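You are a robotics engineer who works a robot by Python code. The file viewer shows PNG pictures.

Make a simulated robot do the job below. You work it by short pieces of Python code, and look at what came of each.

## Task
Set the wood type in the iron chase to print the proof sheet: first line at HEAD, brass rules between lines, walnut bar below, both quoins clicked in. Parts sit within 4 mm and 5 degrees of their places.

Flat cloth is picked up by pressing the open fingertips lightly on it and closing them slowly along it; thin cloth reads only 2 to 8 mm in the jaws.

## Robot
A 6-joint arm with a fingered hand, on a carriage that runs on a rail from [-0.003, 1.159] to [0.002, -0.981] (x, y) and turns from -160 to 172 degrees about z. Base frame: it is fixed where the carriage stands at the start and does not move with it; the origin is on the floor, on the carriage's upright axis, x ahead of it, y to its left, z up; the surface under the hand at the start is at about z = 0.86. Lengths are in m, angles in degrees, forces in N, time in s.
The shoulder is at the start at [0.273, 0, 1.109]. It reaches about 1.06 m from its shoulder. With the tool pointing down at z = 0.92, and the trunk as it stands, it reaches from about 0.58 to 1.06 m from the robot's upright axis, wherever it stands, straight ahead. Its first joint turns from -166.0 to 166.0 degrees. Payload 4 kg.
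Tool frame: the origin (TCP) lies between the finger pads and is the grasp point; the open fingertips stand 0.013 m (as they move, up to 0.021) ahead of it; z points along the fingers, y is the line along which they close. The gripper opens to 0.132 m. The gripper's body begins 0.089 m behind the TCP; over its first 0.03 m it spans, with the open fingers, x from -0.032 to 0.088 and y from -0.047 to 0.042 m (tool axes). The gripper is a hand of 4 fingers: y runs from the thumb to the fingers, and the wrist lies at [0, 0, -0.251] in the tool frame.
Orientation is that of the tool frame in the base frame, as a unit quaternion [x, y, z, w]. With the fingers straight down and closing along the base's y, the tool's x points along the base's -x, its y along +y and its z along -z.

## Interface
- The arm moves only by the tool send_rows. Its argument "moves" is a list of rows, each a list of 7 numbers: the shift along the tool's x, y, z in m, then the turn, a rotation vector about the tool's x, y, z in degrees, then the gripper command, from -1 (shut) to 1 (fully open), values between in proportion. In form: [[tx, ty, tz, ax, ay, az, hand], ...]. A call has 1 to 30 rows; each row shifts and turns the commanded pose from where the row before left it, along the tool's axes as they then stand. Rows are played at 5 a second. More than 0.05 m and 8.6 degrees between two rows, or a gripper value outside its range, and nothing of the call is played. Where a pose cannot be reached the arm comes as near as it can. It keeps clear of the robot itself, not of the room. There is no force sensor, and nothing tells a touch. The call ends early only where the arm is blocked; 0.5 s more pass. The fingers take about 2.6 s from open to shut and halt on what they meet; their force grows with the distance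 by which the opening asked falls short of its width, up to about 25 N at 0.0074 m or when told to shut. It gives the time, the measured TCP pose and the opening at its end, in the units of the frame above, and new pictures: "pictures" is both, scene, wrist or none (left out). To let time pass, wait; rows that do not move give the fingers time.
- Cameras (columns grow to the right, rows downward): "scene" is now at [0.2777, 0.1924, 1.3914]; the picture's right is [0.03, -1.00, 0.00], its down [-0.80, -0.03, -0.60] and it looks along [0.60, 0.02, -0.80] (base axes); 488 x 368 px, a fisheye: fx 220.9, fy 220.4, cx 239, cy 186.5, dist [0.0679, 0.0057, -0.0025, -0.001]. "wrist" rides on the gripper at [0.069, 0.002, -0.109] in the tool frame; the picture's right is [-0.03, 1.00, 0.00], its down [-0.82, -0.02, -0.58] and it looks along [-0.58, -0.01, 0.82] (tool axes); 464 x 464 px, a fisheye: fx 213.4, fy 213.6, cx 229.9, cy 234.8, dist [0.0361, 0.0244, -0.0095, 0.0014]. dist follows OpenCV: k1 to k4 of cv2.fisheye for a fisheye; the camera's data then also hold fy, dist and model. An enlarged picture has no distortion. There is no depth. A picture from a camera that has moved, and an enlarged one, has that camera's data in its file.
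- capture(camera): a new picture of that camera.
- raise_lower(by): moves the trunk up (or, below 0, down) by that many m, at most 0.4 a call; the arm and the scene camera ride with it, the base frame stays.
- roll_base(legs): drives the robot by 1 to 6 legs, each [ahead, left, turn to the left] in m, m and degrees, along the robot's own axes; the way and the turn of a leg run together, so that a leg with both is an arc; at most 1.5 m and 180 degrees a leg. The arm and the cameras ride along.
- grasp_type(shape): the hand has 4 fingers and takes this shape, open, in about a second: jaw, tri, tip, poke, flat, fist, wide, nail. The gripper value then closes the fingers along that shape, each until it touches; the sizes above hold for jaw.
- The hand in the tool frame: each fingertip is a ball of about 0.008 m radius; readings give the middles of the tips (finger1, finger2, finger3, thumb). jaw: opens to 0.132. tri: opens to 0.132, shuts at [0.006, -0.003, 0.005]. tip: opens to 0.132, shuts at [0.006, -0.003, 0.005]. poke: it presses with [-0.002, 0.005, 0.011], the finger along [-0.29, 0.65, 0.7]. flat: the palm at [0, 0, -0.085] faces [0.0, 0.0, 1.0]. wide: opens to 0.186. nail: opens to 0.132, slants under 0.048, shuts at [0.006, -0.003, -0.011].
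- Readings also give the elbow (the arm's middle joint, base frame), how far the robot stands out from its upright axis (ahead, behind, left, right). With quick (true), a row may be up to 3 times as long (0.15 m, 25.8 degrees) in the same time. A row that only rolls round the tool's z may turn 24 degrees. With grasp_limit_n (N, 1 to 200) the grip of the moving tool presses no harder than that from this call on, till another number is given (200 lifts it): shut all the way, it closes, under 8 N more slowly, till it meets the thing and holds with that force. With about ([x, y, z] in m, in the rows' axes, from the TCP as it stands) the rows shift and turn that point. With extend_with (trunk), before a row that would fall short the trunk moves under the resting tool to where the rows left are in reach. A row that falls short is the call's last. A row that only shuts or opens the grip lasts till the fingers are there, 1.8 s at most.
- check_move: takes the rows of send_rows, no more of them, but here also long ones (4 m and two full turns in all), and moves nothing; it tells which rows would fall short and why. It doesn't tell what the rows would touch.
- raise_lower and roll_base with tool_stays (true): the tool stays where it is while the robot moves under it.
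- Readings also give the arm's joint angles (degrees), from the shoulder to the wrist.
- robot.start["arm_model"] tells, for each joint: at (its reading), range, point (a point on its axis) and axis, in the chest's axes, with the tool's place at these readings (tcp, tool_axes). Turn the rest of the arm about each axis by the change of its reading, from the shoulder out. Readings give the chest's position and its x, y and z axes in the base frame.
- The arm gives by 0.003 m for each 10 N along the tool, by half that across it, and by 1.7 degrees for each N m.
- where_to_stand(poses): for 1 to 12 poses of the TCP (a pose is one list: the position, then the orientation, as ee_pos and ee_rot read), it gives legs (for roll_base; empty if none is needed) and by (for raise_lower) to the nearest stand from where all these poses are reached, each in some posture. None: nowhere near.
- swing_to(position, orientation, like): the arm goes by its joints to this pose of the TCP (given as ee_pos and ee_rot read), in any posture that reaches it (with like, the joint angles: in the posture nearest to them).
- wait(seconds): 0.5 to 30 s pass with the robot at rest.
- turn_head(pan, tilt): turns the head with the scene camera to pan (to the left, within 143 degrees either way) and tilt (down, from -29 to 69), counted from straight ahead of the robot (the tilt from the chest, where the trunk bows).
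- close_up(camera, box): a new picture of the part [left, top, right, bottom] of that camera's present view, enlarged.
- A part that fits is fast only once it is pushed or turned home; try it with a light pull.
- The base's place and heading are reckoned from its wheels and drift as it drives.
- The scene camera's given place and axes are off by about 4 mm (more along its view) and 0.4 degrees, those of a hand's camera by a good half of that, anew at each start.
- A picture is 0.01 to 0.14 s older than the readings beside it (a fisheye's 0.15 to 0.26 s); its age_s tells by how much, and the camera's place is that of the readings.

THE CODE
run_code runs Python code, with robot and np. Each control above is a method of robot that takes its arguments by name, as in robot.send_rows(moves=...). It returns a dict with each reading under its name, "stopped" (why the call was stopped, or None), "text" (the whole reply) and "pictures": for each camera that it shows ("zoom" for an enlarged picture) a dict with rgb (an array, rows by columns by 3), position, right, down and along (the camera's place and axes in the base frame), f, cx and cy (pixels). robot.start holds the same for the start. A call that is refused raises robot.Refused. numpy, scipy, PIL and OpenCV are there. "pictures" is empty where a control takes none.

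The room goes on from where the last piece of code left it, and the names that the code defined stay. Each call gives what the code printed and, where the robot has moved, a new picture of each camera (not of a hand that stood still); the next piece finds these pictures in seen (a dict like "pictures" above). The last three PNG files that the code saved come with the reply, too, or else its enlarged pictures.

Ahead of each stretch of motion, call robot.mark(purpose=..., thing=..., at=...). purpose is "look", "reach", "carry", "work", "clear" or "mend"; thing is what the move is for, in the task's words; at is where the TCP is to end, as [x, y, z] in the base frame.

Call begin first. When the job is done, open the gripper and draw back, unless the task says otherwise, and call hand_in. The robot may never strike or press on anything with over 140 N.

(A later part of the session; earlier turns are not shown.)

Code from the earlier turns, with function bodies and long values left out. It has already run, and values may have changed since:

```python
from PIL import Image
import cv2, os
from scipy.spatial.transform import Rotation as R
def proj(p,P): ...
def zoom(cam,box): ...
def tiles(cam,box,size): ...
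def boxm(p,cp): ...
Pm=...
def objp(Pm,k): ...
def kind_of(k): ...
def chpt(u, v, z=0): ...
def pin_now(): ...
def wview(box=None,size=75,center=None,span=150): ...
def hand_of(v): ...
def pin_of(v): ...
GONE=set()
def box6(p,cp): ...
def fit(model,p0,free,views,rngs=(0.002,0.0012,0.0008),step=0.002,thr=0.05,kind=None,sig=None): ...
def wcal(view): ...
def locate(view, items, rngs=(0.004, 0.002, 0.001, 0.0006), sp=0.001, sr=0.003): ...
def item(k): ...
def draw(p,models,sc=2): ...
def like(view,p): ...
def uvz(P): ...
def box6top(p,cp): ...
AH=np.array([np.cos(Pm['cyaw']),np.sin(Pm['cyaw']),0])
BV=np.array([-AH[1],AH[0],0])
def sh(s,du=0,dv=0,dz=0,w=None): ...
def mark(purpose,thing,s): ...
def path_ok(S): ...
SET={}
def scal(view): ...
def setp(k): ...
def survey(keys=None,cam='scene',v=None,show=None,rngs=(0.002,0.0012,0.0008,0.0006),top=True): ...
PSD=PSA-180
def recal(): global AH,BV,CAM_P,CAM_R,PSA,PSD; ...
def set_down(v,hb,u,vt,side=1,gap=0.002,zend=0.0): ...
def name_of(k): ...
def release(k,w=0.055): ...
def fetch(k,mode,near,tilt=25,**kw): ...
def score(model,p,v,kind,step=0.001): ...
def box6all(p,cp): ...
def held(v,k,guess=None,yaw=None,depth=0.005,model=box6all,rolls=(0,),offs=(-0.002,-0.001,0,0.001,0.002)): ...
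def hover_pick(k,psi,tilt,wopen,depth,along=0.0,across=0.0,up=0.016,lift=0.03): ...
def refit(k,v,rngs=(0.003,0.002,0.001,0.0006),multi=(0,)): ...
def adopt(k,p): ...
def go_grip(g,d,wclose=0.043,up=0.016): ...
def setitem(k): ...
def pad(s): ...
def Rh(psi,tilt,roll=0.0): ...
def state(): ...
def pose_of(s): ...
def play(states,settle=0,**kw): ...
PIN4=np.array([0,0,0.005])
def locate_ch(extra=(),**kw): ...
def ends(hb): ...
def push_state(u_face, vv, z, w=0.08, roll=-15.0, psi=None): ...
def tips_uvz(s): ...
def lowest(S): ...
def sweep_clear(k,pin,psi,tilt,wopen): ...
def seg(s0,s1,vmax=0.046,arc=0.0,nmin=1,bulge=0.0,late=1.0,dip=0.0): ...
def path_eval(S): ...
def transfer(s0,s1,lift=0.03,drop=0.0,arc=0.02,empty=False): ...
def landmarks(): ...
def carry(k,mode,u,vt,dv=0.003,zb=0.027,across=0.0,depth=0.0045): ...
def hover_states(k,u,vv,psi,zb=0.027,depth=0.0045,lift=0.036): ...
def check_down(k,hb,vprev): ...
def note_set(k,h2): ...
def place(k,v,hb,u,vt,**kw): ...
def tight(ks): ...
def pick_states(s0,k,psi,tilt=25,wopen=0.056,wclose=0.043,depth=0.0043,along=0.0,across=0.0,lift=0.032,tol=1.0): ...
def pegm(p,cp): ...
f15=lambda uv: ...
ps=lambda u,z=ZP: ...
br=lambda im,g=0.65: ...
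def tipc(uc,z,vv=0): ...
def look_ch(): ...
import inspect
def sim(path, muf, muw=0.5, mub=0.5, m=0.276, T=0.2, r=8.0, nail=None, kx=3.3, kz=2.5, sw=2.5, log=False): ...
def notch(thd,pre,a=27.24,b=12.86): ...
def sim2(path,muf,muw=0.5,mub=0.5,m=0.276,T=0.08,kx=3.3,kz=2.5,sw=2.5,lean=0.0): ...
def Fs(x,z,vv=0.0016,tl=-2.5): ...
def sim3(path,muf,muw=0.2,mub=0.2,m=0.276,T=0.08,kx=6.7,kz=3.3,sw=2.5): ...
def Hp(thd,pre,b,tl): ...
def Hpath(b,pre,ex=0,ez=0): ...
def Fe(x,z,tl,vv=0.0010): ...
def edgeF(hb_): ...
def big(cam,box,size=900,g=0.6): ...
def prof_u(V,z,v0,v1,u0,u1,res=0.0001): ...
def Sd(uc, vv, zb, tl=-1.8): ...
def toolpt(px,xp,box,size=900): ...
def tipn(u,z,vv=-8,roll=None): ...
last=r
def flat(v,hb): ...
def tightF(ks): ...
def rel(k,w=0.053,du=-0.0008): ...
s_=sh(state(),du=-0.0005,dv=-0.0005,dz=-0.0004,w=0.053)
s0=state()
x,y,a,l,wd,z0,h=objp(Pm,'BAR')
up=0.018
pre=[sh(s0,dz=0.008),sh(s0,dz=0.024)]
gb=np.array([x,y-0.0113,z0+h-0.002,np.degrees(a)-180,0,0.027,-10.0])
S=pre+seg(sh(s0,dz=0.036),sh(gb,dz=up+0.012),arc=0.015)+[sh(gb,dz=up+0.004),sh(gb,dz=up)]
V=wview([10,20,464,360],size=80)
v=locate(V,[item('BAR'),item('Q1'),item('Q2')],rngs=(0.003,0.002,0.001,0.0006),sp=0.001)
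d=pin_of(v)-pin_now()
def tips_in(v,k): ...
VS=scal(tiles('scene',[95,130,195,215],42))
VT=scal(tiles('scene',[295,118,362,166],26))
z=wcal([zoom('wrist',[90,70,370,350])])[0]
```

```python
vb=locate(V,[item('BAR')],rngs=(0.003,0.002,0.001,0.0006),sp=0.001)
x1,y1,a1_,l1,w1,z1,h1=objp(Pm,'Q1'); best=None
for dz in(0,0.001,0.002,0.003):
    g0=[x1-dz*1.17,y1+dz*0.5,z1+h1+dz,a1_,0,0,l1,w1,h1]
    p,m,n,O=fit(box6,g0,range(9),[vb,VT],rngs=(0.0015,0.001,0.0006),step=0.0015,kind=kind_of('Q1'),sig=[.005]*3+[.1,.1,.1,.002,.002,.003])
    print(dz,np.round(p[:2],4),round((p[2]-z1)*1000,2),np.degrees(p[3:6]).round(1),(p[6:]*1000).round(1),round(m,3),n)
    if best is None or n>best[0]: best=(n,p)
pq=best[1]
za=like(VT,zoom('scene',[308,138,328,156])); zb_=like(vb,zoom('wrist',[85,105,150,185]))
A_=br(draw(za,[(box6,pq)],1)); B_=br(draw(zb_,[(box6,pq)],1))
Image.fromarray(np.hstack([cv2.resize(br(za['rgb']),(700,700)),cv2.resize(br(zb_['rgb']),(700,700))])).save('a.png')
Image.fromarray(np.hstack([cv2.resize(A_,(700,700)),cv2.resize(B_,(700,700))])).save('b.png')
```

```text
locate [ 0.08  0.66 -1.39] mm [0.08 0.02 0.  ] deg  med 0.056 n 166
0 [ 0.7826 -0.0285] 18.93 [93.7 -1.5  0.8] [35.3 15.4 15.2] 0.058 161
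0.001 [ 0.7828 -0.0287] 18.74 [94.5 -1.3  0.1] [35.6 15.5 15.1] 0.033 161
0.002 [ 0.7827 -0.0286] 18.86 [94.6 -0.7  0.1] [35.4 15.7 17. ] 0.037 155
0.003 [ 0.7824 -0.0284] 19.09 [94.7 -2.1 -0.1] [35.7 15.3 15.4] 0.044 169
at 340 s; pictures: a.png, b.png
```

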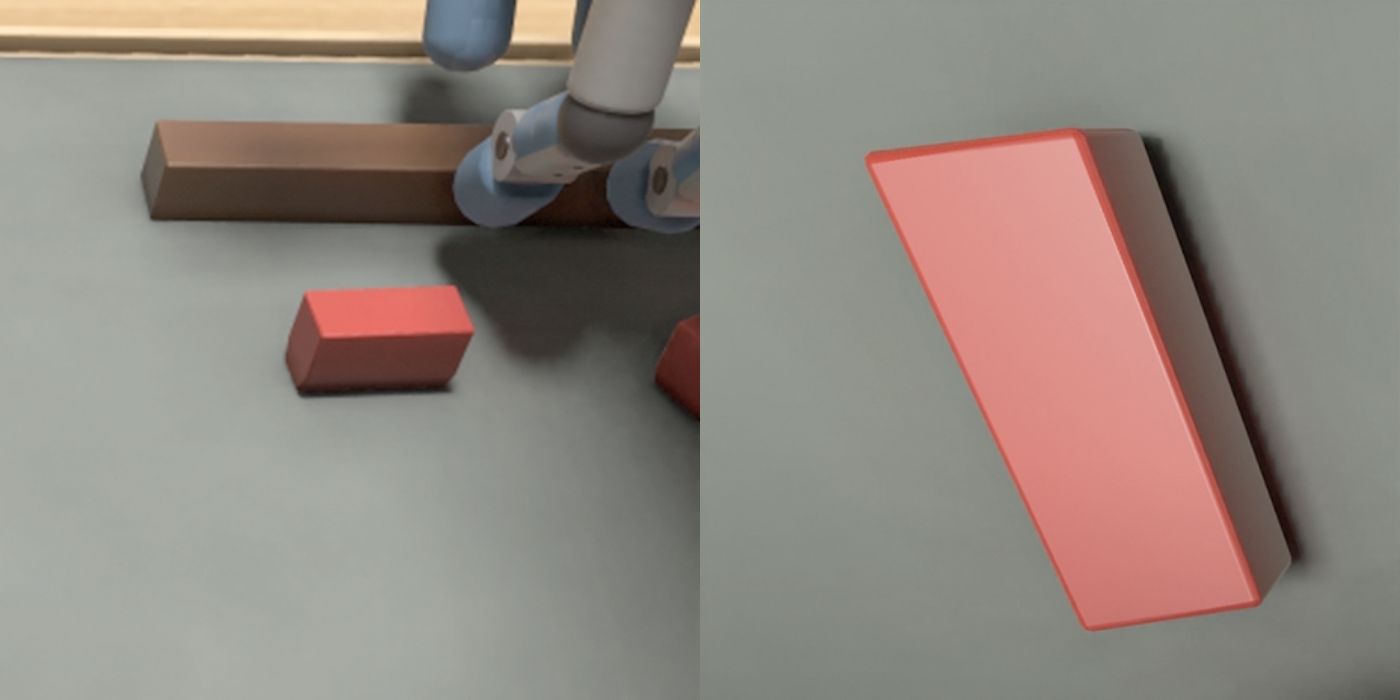

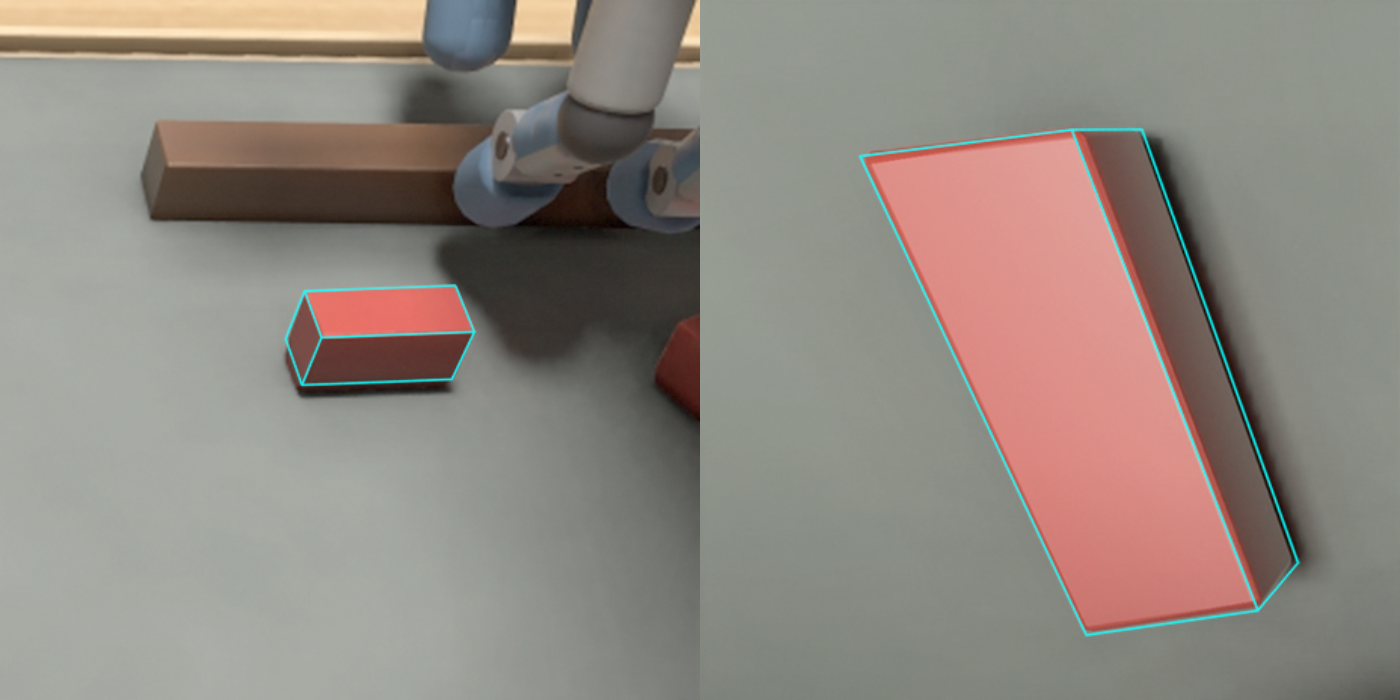

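```python
g2=gb.copy(); g2[:3]+=[0.0004,-0.0006,0.0008]
mark('reach','walnut bar',g2); play([sh(g2,dz=0.011),sh(g2,dz=0.004),sh(g2,dz=0.0005),g2],settle=2)
V=wview([10,20,464,360],size=80); vb=locate(V,[item('BAR')],rngs=(0.003,0.002,0.001,0.0006),sp=0.001)
print('pin-cmd',((pin_of(vb)-pin_now())*1000).round(2)); print(tips_in(vb,'BAR'))
VT=scal(tiles('scene',[295,118,362,166],26)); Tt=hand_of(vb)
z=like(VT,zoom('scene',[315,112,355,152])); im=br(draw(z,[(boxm,objp(Pm,'BAR'))],2))
for t in last['fingertips']:
    P=Tt[0]+Tt[1].apply(t); uv=(proj(z,P)[0]+0.5)*2-0.5; rr=0.008/((P-z['position'])@z['along'])*z['f']*2
    cv2.circle(im,tuple(int(round(q)) for q in uv),int(round(rr)),(255,255,0),1,cv2.LINE_AA)
Image.fromarray(im).save('a.png')
```

```text
t 341.1 rows 6 pos [0.8449, -0.0792, 0.8873] err mm [ 0.5  1.1 -0.8] rot [0.07 0.34 0.  ] w 0.0264 stopped None
locate [-0.17 -0.1  -1.78] mm [ 0.03  0.04 -0.04] deg  med 0.057 n 166
pin-cmd [ 0.35  0.09 -1.33]
[[  5.8 -21.2   1.1]
 [-29.9 -21.6   0.7]
 [-29.5  20.   -5.4]
 [  6.8  21.2  -6.9]]
at 341 s; pictures: scene, wrist, a.png
```

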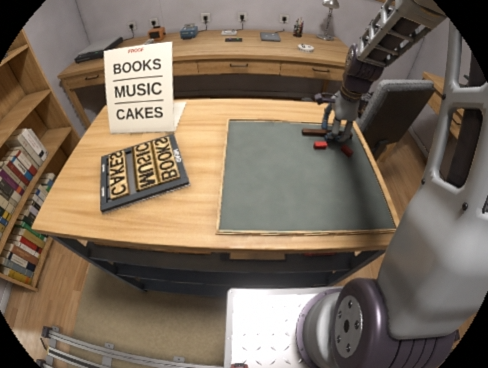

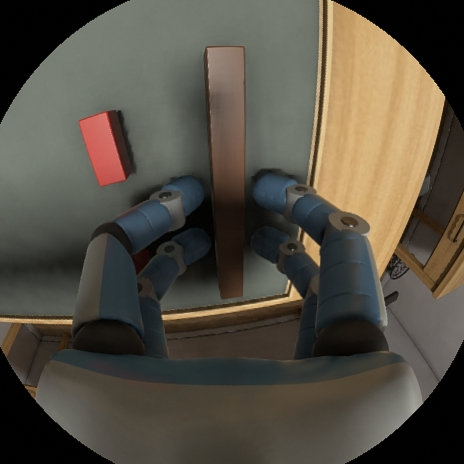

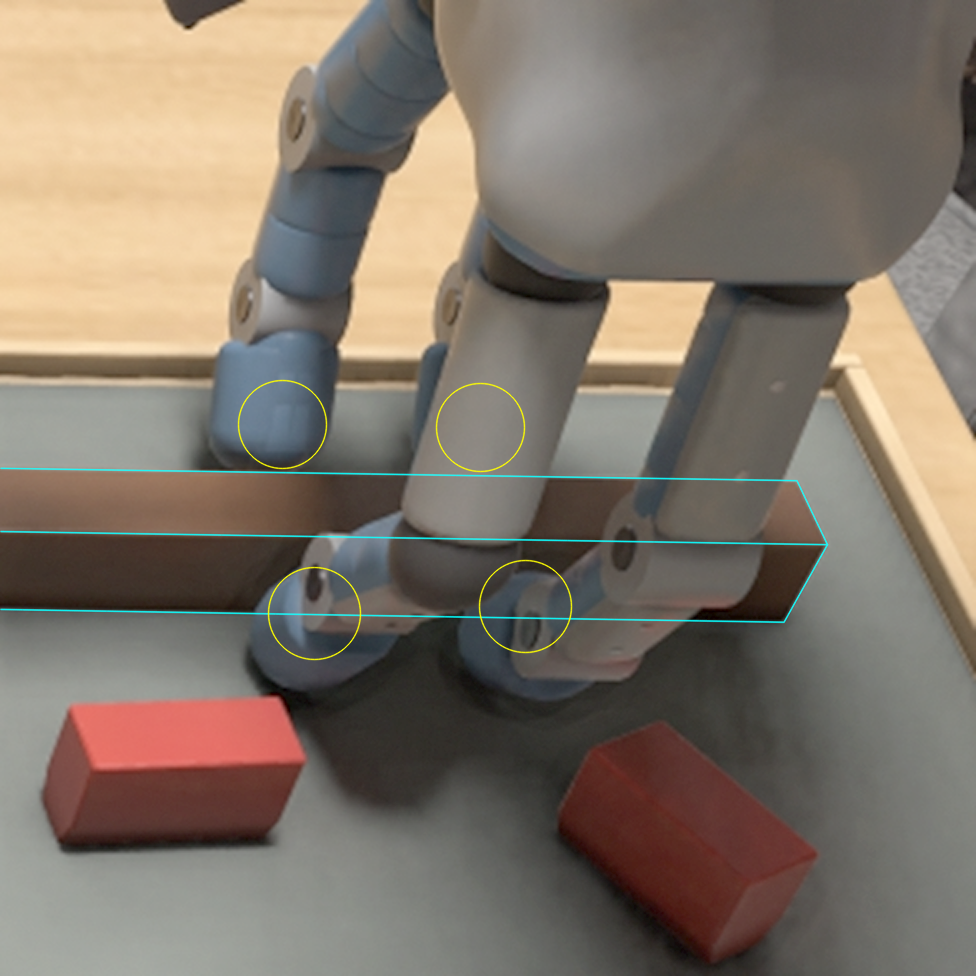

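```python
c=sh(g2,w=0.0125); r=play([sh(g2,w=0.02),c,c,c]); print(r['fingertips'])
gh=np.array([*chpt(0.2005,-0.0119,0.027+0.0148),PSD,0,0.0125,-10.0])
S=transfer(c,sh(gh,dz=0.012),lift=0.042,arc=0.015)+[sh(gh,dz=0.005),sh(gh,dz=0.0015),gh]; assert path_ok(S)
print([round((s[2]-0.0148-Pm['czb'])*1000) for s in S]); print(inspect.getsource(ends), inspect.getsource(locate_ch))
assert r['grip_width']>0.014
mark('carry','walnut bar',sh(gh,du=-0.02,dz=-0.016)); r=play(S,settle=4); GONE.add('BAR'); print(r['fingertips'])
```

```text
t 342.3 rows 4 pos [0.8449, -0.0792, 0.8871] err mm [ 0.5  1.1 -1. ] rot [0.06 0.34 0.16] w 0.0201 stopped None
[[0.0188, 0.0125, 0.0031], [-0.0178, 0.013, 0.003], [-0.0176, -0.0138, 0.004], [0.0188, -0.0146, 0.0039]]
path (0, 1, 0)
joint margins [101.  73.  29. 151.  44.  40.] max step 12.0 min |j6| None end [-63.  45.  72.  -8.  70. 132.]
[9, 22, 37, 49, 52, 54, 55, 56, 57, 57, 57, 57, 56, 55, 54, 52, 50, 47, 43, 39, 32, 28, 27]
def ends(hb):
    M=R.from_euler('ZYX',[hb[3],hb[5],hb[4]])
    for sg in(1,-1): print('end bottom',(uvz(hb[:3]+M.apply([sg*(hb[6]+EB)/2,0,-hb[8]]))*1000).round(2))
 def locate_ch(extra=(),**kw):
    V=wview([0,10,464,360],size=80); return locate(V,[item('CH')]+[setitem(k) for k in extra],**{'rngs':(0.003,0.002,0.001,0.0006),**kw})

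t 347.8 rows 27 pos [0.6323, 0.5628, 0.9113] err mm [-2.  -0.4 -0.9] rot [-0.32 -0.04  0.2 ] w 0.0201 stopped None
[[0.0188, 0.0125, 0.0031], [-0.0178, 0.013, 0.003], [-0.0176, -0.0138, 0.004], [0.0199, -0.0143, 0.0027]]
at 348 s; pictures: scene, wrist
```

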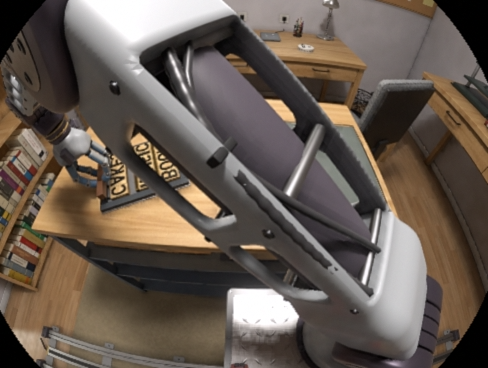

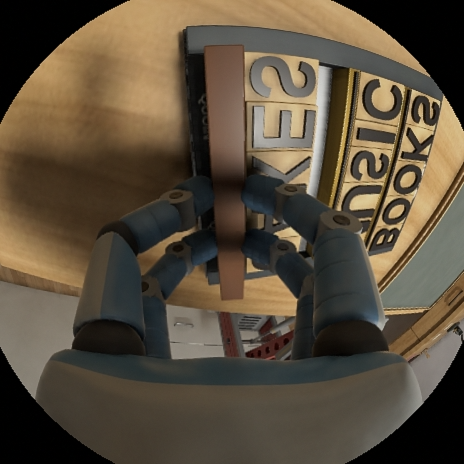

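```python
lb,wb,_,hbz=objp(Pm,'BAR')[3:]
def bar_look(guess=None,show=True):
    V=wview([60,10,464,360],size=80); v=locate(V,[item('CH')]+[setitem(k) for k in('B','K1','S3','M','C2','R2')],rngs=(0.003,0.002,0.001,0.0006),sp=0.001)
    VS=scal(tiles('scene',[88,135,140,212],30))
    if guess is None: guess=[*(pin_of(v)+[0,0,0.0015]+BV*0.0119),Pm['cyaw']+np.pi/2,0,0,lb,wb,hbz]
    best=None
    for du in(-0.001,0,0.001):
        for rl in(-0.1,0,0.1):
            g=np.array(guess,float); g[:3]+=AH*du; g[4]+=rl
            p,m,n,O=fit(box6,g,range(6),[v,VS],rngs=(0.0015,0.001,0.0006),step=0.002,kind=None,sig=[.003,.003,.003,.05,.1,.03]); sc=score(box6,p,v,None)+score(box6,p,VS,None)
            if best is None or sc>best[0]: best=(sc,p,m,n)
    sc,p,m,n=best; print('score',round(sc),'med',round(m,3),'n',n,'yaw',round((np.degrees(p[3]-Pm['cyaw']))%180-90,2),'roll,pitch',np.degrees(p[4:6]).round(2)); ends(p)
    Tt=hand_of(v); print('tips',[(uvz(Tt[0]+Tt[1].apply(t))*1000).round(1).tolist() for t in last['fingertips']],'pin-cmd',((uvz(pin_of(v))-uvz(pin_now()))*1000).round(2))
    if show:
        z=like(v,zoom('wrist',[110,30,390,310])); Image.fromarray(br(draw(z,[(box6,p),item('CH')[:2]],2))).save('b.png')
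        z=like(VS,zoom('scene',[75,135,155,215])); Image.fromarray(br(draw(z,[(box6,p)],2))).save('a.png')
    return v,p
v,pb=bar_look()
```

```text
locate [ 2.04  0.38 -1.3 ] mm [ 0.   -0.07  0.01] deg  med 0.114 n 703
score 434 med 0.059 n 347 yaw 0.2 roll,pitch [-1.4   1.24]
end bottom [200.92  81.45  24.2 ]
end bottom [200.33 -84.22  27.77]
tips [[188.7, 6.1, 45.3], [188.1, -30.5, 45.6], [214.3, -30.5, 39.9], [215.2, 7.0, 41.0]] pin-cmd [ 0.13 -0.9  -0.52]
at 348 s; pictures: b.png, a.png
```

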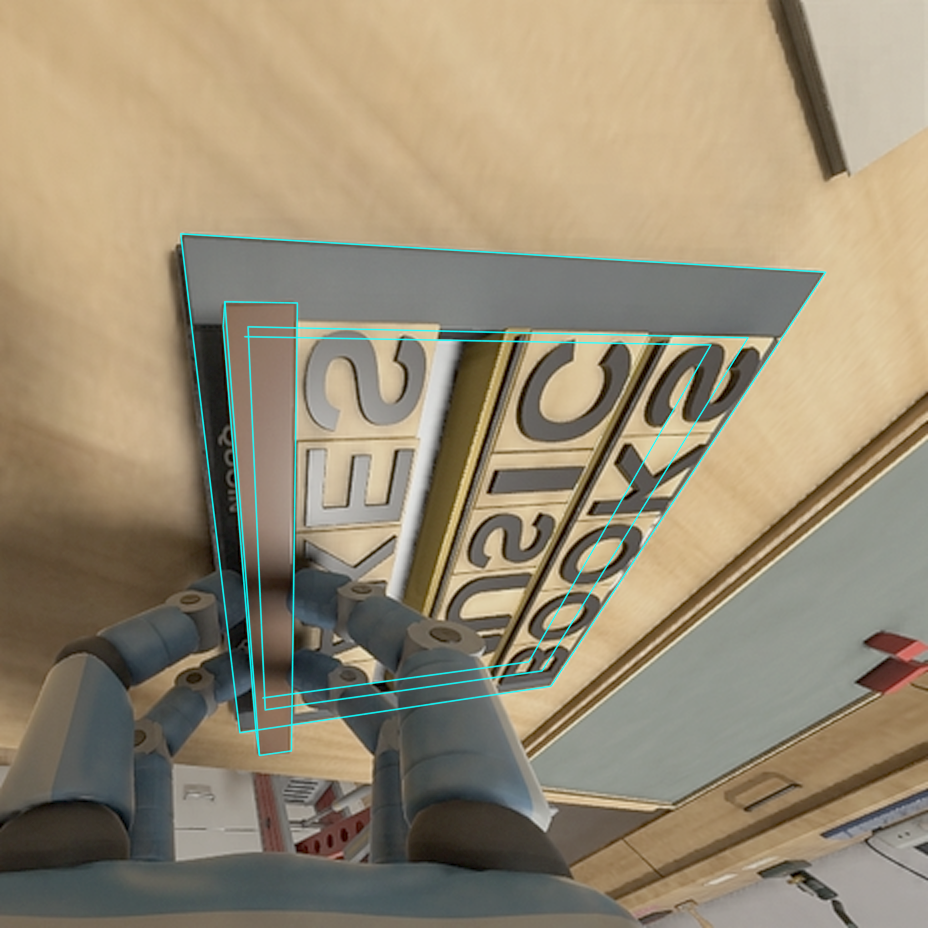

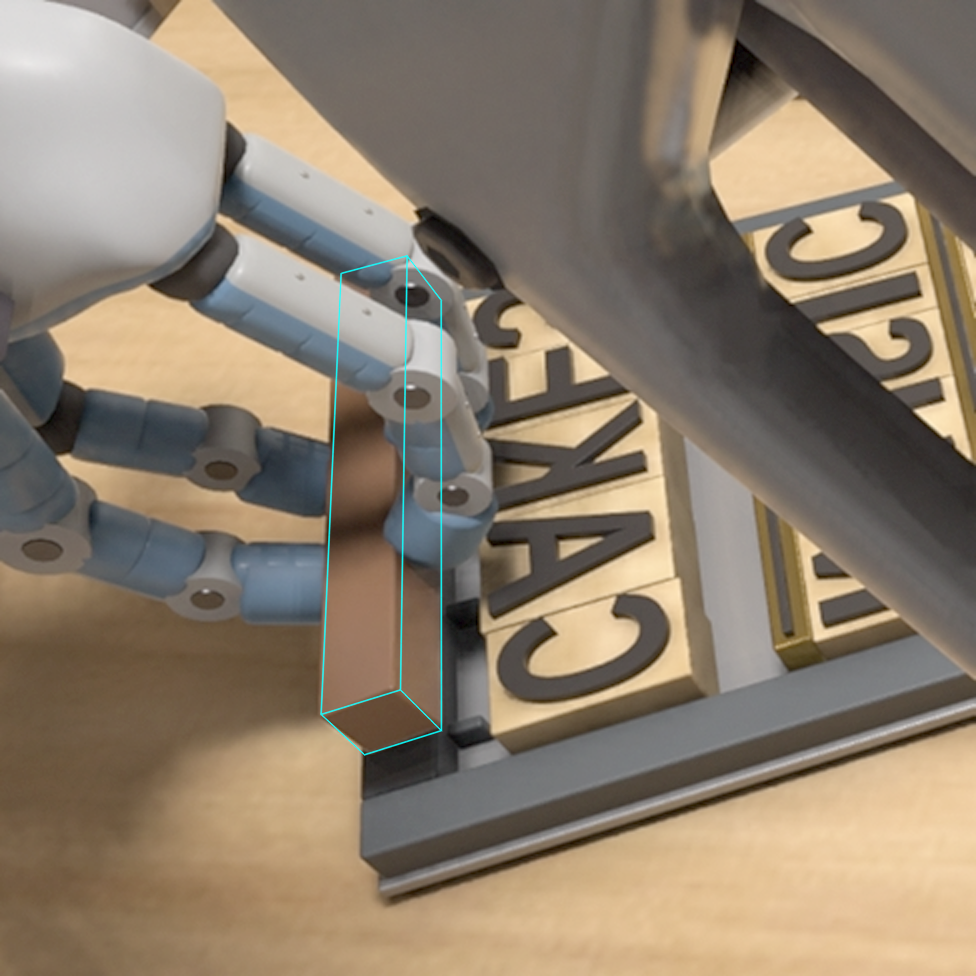

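```python
sb0=state(); sb0[4]+=1.2; sb0[3]-=0.2; cb0=np.array([200.6,-1.4,26.25])
def bs(uc,vc,zb): return sh(sb0,du=(uc-cb0[0])/1000,dv=(vc-cb0[1])/1000,dz=(zb-cb0[2])/1000)
S=[bs(200.4,-0.8,22),bs(199.8,-0.2,17),bs(198,0,14.6),bs(194,0,14.2),bs(188,0,14.2),bs(182,0,14.2),bs(177,0,14.2),bs(174,0,14.2),bs(172.6,0,14.2)]
assert path_ok(S); mark('work','wood type, third line',S[-1]); r=play(S,settle=3)
g=pb.copy(); g[:3]=chpt(0.1735,0,0.0145+hbz); g[5]=0
v,pb2=bar_look(g)
```

```text
joint margins [101.  73.  69. 154.  47.  39.] max step 1.7 min |j6| None end [-61.  42.  78. -10.  65. 132.]
t 350.3 rows 12 pos [0.6444, 0.5392, 0.8997] err mm [-2.4  1.1 -0.4] rot [-0.04  0.26  0.24] w 0.0201 stopped None
locate [ 0.59 -0.33  1.45] mm [ 0.04 -0.01  0.1 ] deg  med 0.098 n 675
score 423 med 0.056 n 315 yaw -0.04 roll,pitch [-1.5  -0.23]
end bottom [173.54  83.52  14.18]
end bottom [173.67 -82.19  13.51]
tips [[162.0, 7.6, 34.4], [161.4, -29.0, 34.0], [188.1, -29.6, 28.9], [188.5, 8.7, 30.2]] pin-cmd [ 1.45 -0.68  0.33]
at 350 s; pictures: scene, wrist, b.png, a.png
```

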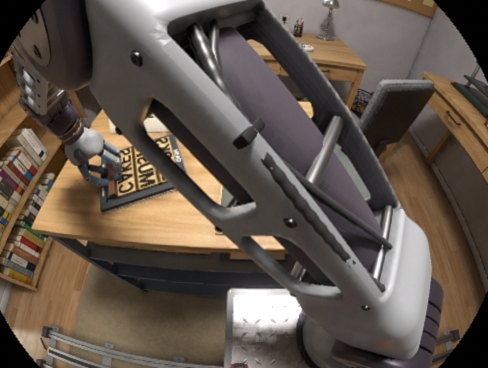

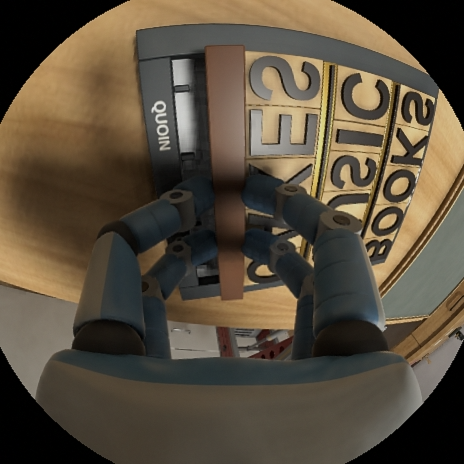

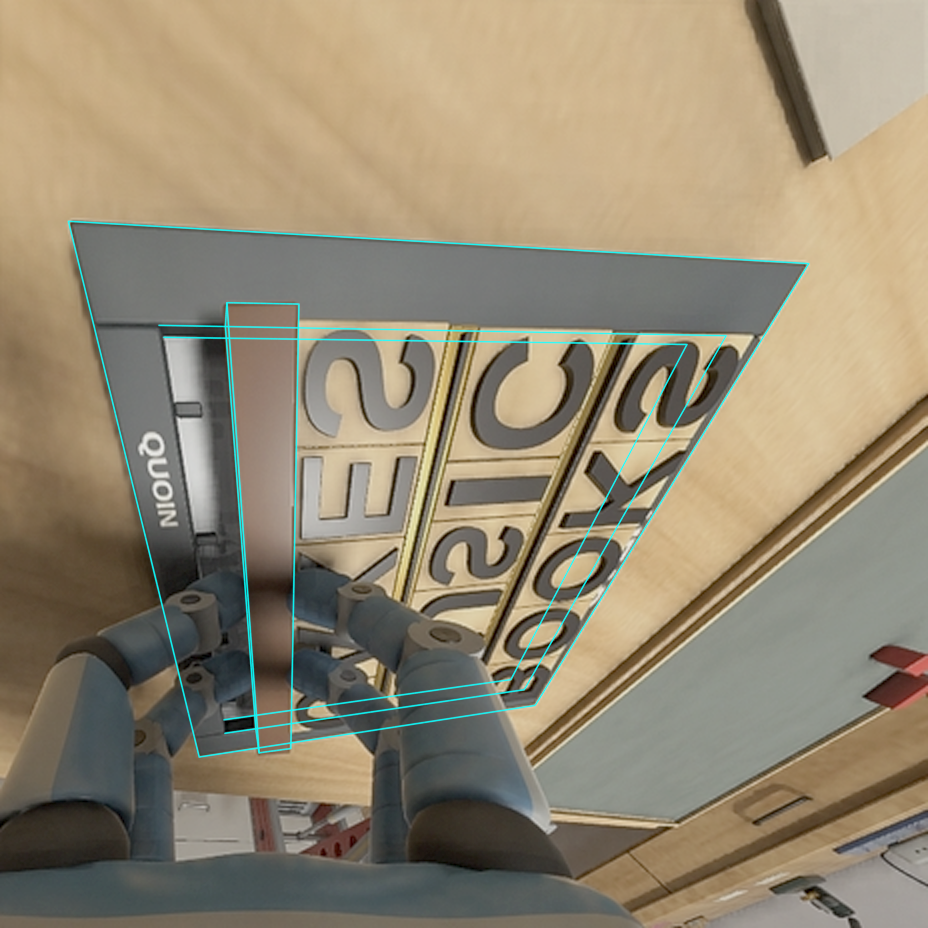

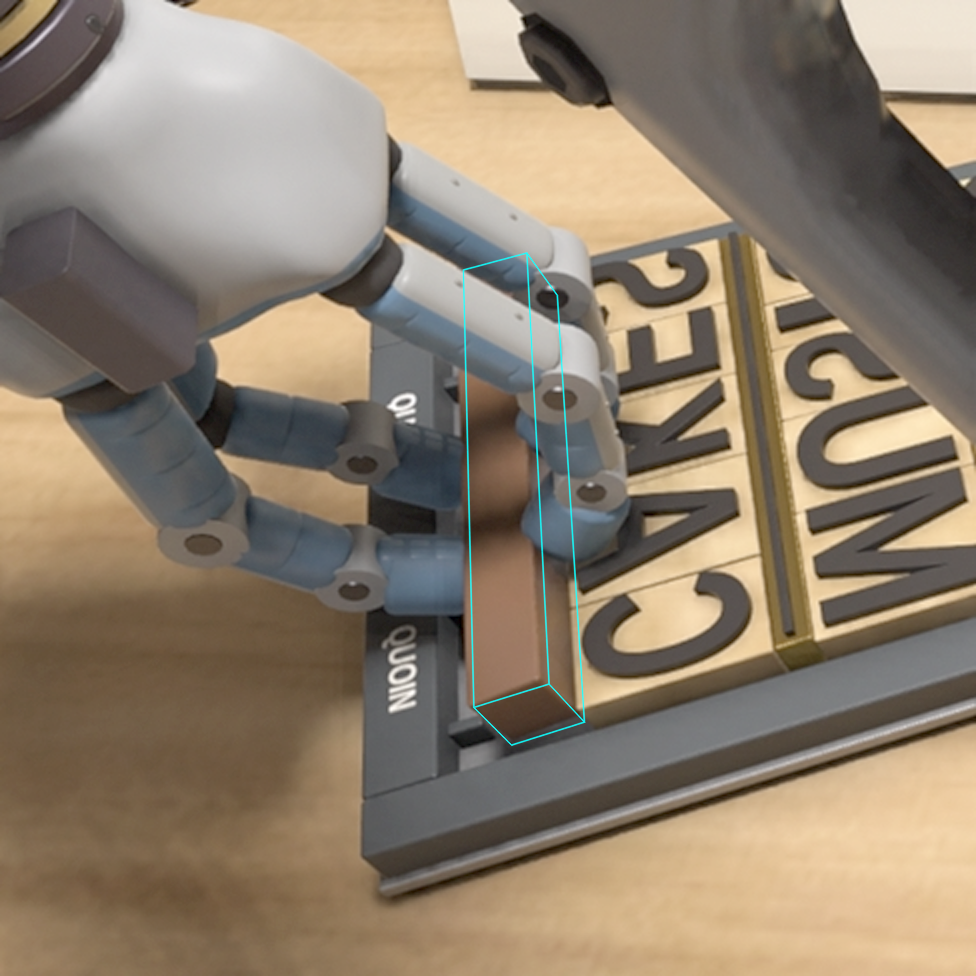

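```python
cb0=cb0+np.array([0.6,0.5,-0.2])
S=[bs(175.5,0,14),bs(179.5,0,13.3),bs(180.7,0,12.3),bs(180.7,0,10.2),bs(180.7,0,8.5),bs(180.7,0,8.0)]
mark('carry','walnut bar',S[-1]); r=play(S,settle=3)
g=pb2.copy(); g[:3]=chpt(0.1808,0,0.0088+hbz)
v,pb3=bar_look(g)
```

```text
t 352.2 rows 9 pos [0.6425, 0.545, 0.8949] err mm [-0.8  0.2  0.8] rot [-0.41  0.31  0.36] w 0.0201 stopped None
locate [ 1.15 -0.03 -0.42] mm [0.04 0.   0.02] deg  med 0.08 n 679
score 429 med 0.071 n 352 yaw 0.1 roll,pitch [ 2.34 -0.26]
end bottom [181.84  82.3   11.31]
end bottom [181.55 -83.41  10.55]
tips [[168.7, 7.0, 29.3], [168.1, -29.6, 29.0], [194.7, -30.3, 23.8], [195.1, 8.0, 25.0]] pin-cmd [ 0.59 -0.83  1.23]
at 352 s; pictures: scene, wrist, b.png, a.png
```

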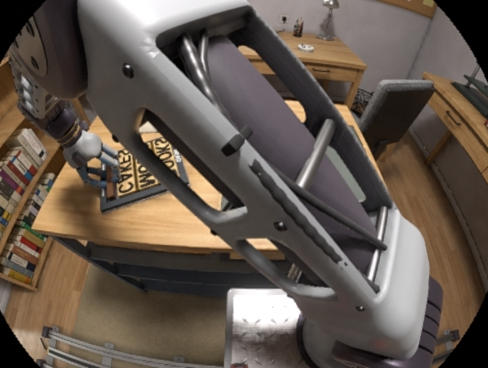

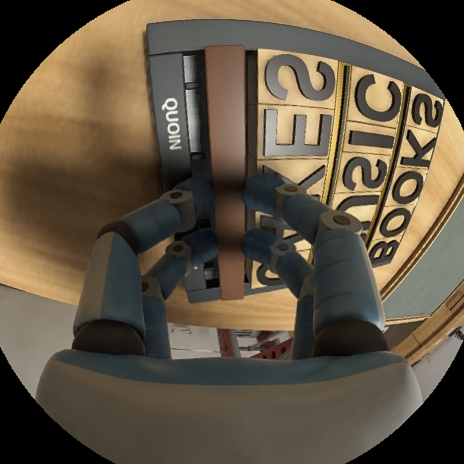

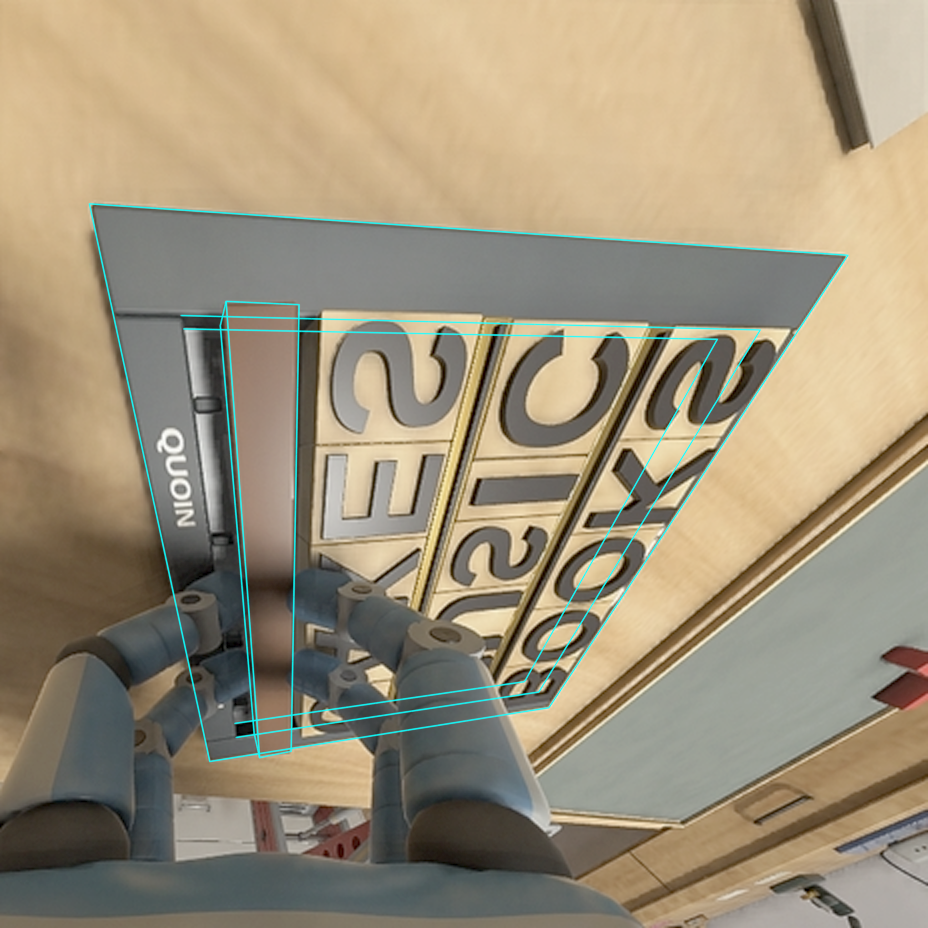

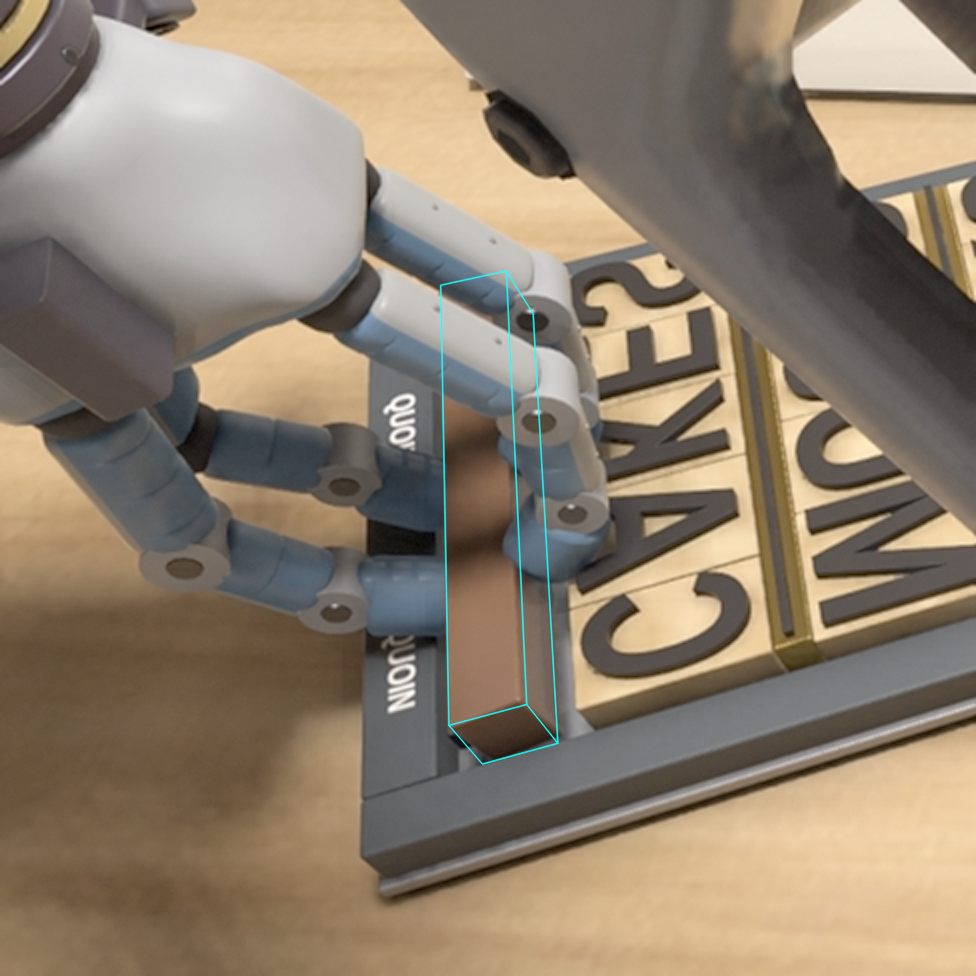

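```python
s1=bs(179.6,0,7.6); s2=sh(s1,w=0.0235)
mark('clear','walnut bar',s2); r=play([s1,s2,s2],settle=2); print(r['fingertips'])
V=wview([60,10,464,360],size=80); v=locate(V,[item('CH')]+[setitem(k) for k in('B','K1','S3','M','C2','R2')],rngs=(0.003,0.002,0.001,0.0006),sp=0.001)
Tt=hand_of(v); print('tips',[(uvz(Tt[0]+Tt[1].apply(t))*1000).round(1).tolist() for t in last['fingertips']],tips_uvz(state()).round(1).tolist())
SET['BAR']=(0.1797,0,0); g=setp('BAR'); p,m,n,O=fit(box6top,g,[0,1,3],[v],rngs=(0.003,0.002,0.001,0.0006),step=0.002,kind=None,sig=[.004,.004,.1]); ends(p)
z=like(v,zoom('wrist',[110,30,390,310])); Image.fromarray(br(draw(z,[(box6top,p)],2))).save('b.png')
Image.fromarray(big('scene',[85,140,160,215],900)).save('a.png')
```

```text
t 353.7 rows 5 pos [0.6426, 0.5453, 0.8944] err mm [-1.1  1.5  0.7] rot [-0.41  0.31  0.36] w 0.0245 stopped None
[[0.0182, 0.0151, 0.0022], [-0.0183, 0.0138, 0.0034], [-0.0172, -0.017, 0.0041], [0.019, -0.0169, 0.0038]]
locate [ 1.3  -0.28 -0.47] mm [ 0.01 -0.01  0.01] deg  med 0.081 n 680
tips [[166.5, 6.6, 30.2], [167.4, -29.9, 28.2], [197.6, -28.8, 22.2], [197.7, 7.3, 23.1]] [[159.5, -11.1, 26.8], [198.3, -10.9, 19.9]]
end bottom [178.98  85.37   0.  ]
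end bottom [182.61 -80.3    0.  ]
at 354 s; pictures: scene, wrist, b.png, a.png
```

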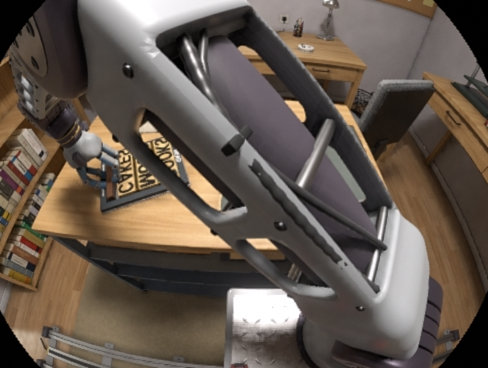

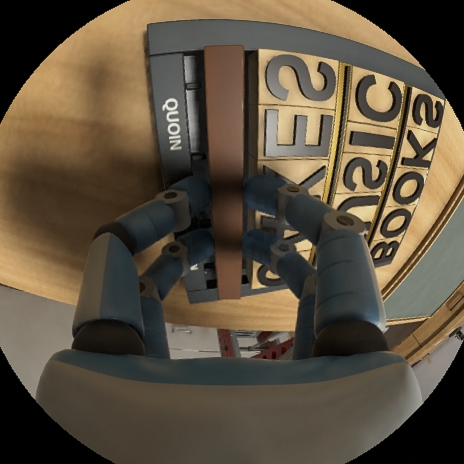

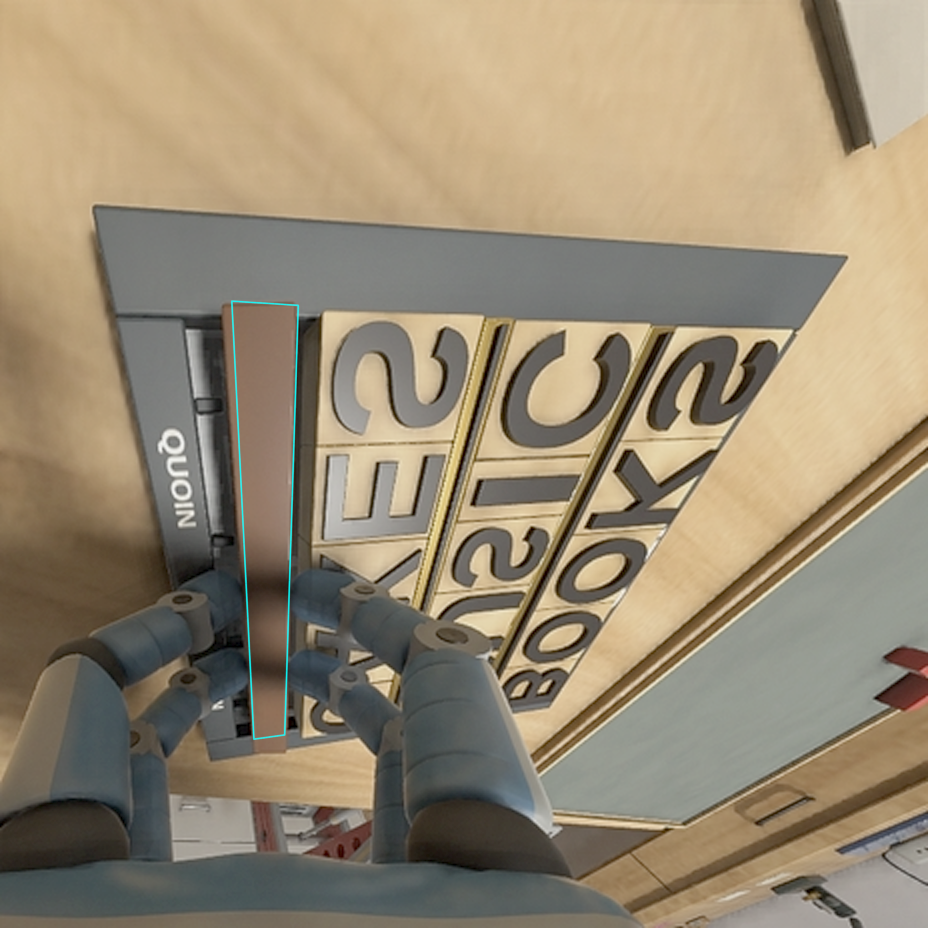

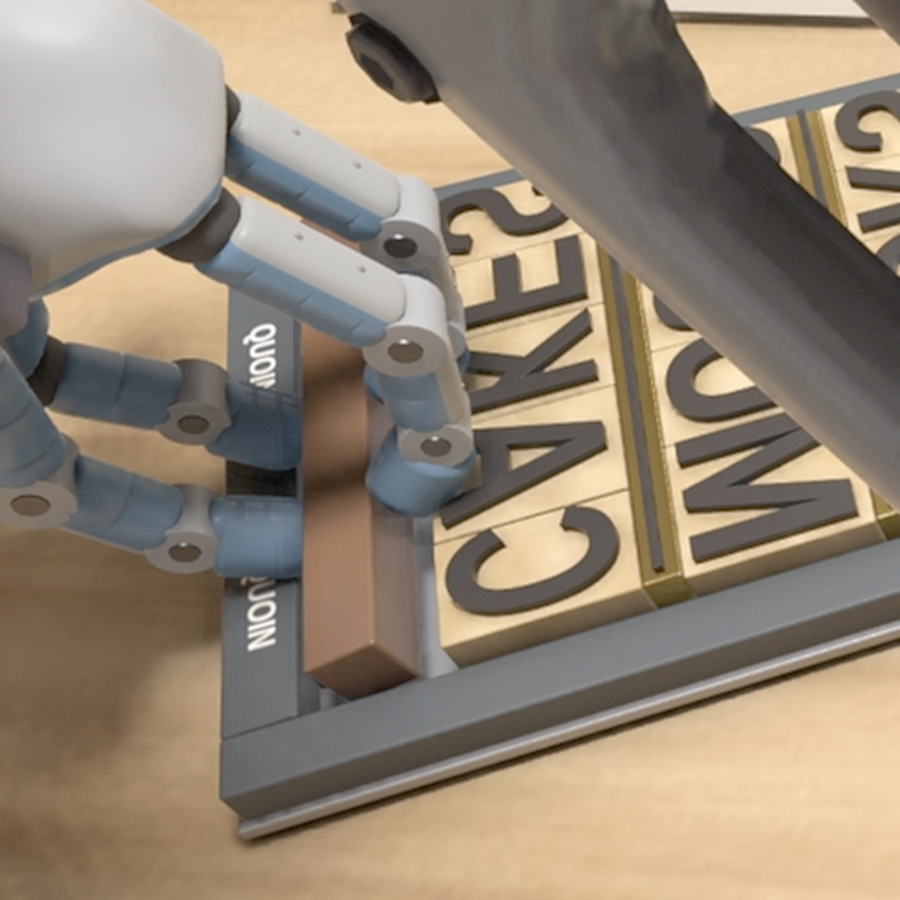

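```python
s3=sh(s2,du=-0.0008,dz=0.0014,w=0.026); s4=sh(s2,du=-0.0008,dz=0.0026,w=0.031)
mark('clear','walnut bar',s4); r=play([s3,s4,s4],settle=2); print(r['fingertips'])
def bar_on_bed(u0=0.1805):
    V=wview([60,10,464,360],size=80); v=locate(V,[item('CH')]+[setitem(k) for k in('B','K1','S3','M','C2','R2')],rngs=(0.003,0.002,0.001,0.0006),sp=0.001)
    Tt=hand_of(v); print('tips',[(uvz(Tt[0]+Tt[1].apply(t))*1000).round(1).tolist() for t in last['fingertips']],tips_uvz(state()).round(1).tolist())
    SET['BAR']=(u0,0,0); g=setp('BAR'); p,m,n,O=fit(box6top,g,[0,1,3],[v],rngs=(0.002,0.001,0.0006),step=0.002,kind=None,sig=[.004,.004,.1]); ends(p)
    z=like(v,zoom('wrist',[110,30,390,310])); Image.fromarray(br(draw(z,[(box6top,p)],2))).save('b.png')
    Image.fromarray(big('scene',[85,140,160,215],900)).save('a.png'); return v,p
v,p=bar_on_bed()
```

```text
t 355.4 rows 5 pos [0.6402, 0.5449, 0.8967] err mm [-3.9  1.9  0.4] rot [0.08 0.19 0.5 ] w 0.0289 stopped None
[[0.0182, 0.0192, 0.0034], [-0.0179, 0.0148, 0.0025], [-0.0181, -0.0179, 0.004], [0.0199, -0.0185, 0.0041]]
locate [ 2.13  0.58 -0.32] mm [-0.05  0.01  0.07] deg  med 0.083 n 712
tips [[162.6, 5.9, 32.1], [166.9, -30.2, 31.5], [198.9, -30.4, 24.4], [199.6, 7.6, 25.0]] [[155.0, -11.2, 30.0], [201.2, -10.8, 21.9]]
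end bottom [179.28  83.21   0.  ]
end bottom [181.27 -82.49   0.  ]
at 355 s; pictures: scene, wrist, b.png, a.png
```

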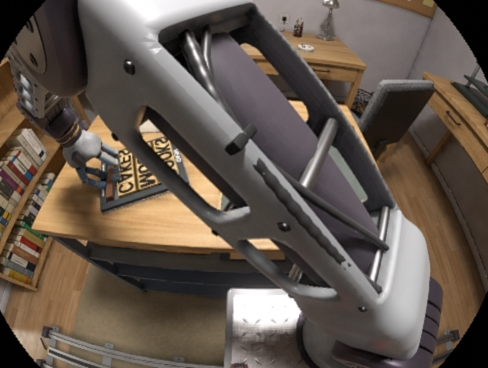

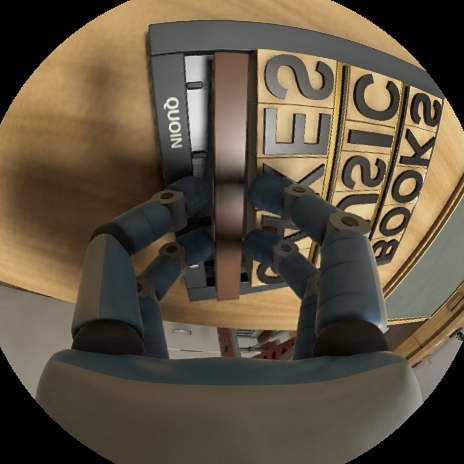

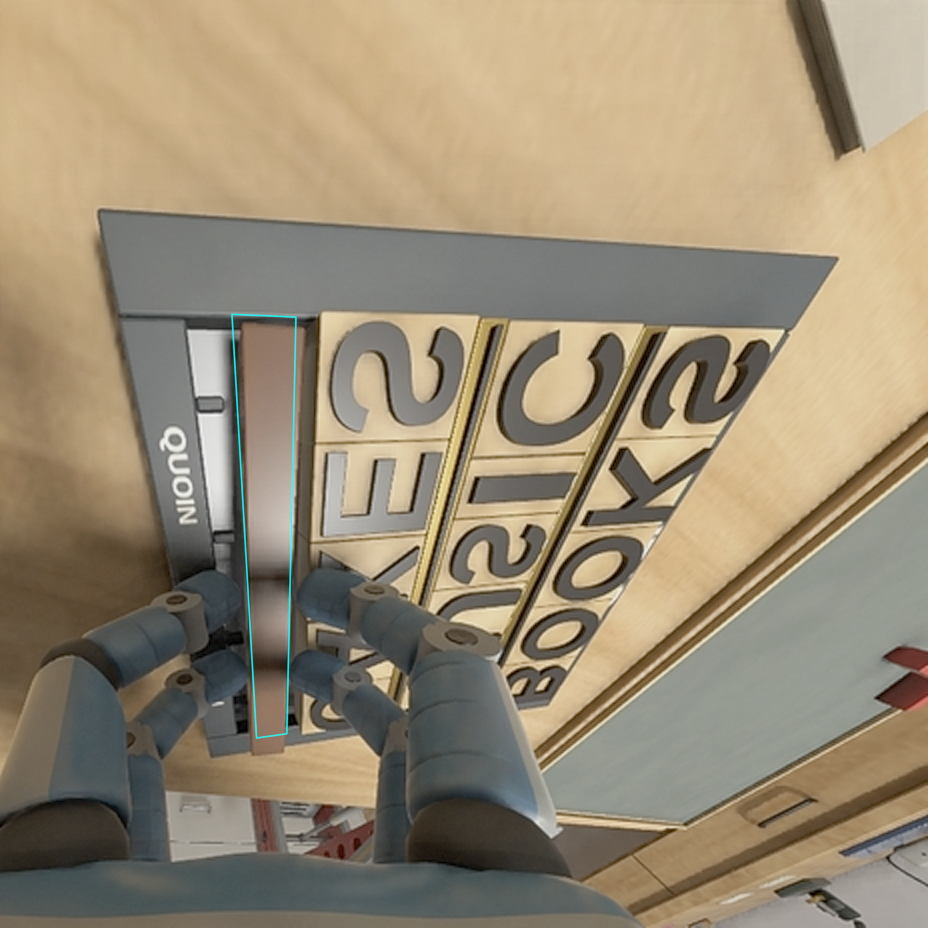

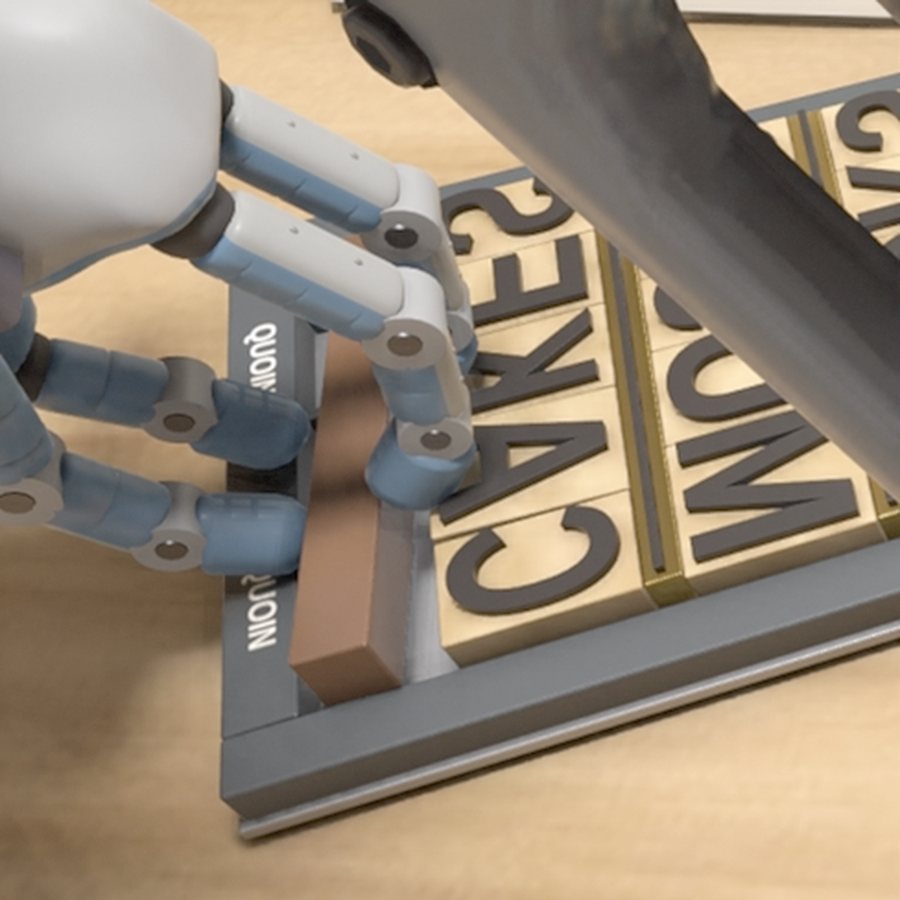

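```python
def bar6(v,guesses):
    VS=scal(tiles('scene',[88,135,140,212],30)); best=None
    for (un,zn,uf,zf,vc) in guesses:
        c=chpt((un+uf)/2000,vc/1000,(zn+zf)/2000+hbz); g=[*c,Pm['cyaw']+np.pi/2+np.arctan2(uf-un,166),0,np.arctan2(zn-zf,166),lb,wb,hbz]
        p,m,n,O=fit(box6top,g,range(6),[v,VS],rngs=(0.0015,0.001,0.0006),step=0.002,kind=None,sig=[.003,.003,.003,.05,.1,.03]); sc=score(box6top,p,v,None)+score(box6top,p,VS,None)
        if best is None or sc>best[0]: best=(sc,p,m,n)
    sc,p,m,n=best; print('score',round(sc),'med',round(m,3),'n',n,'roll',np.degrees(p[4]).round(1)); ends(p)
    z=like(v,zoom('wrist',[110,30,390,310])); Image.fromarray(br(draw(z,[(box6,p)],2))).save('b.png')
    z=like(VS,zoom('scene',[85,140,160,215])); Image.fromarray(br(draw(z,[(box6,p)],2))).save('a.png'); return p
p=bar6(v,[(un,zn,uf,0,vc) for un in(182,184) for zn in(8,10,12,15) for uf in(177.5,) for vc in(-0.5,1)])
```

```text
score 337 med 0.078 n 286 roll -0.7
end bottom [176.91  80.22  -0.66]
end bottom [184.86 -84.77  12.48]
at 355 s; pictures: b.png, a.png
```

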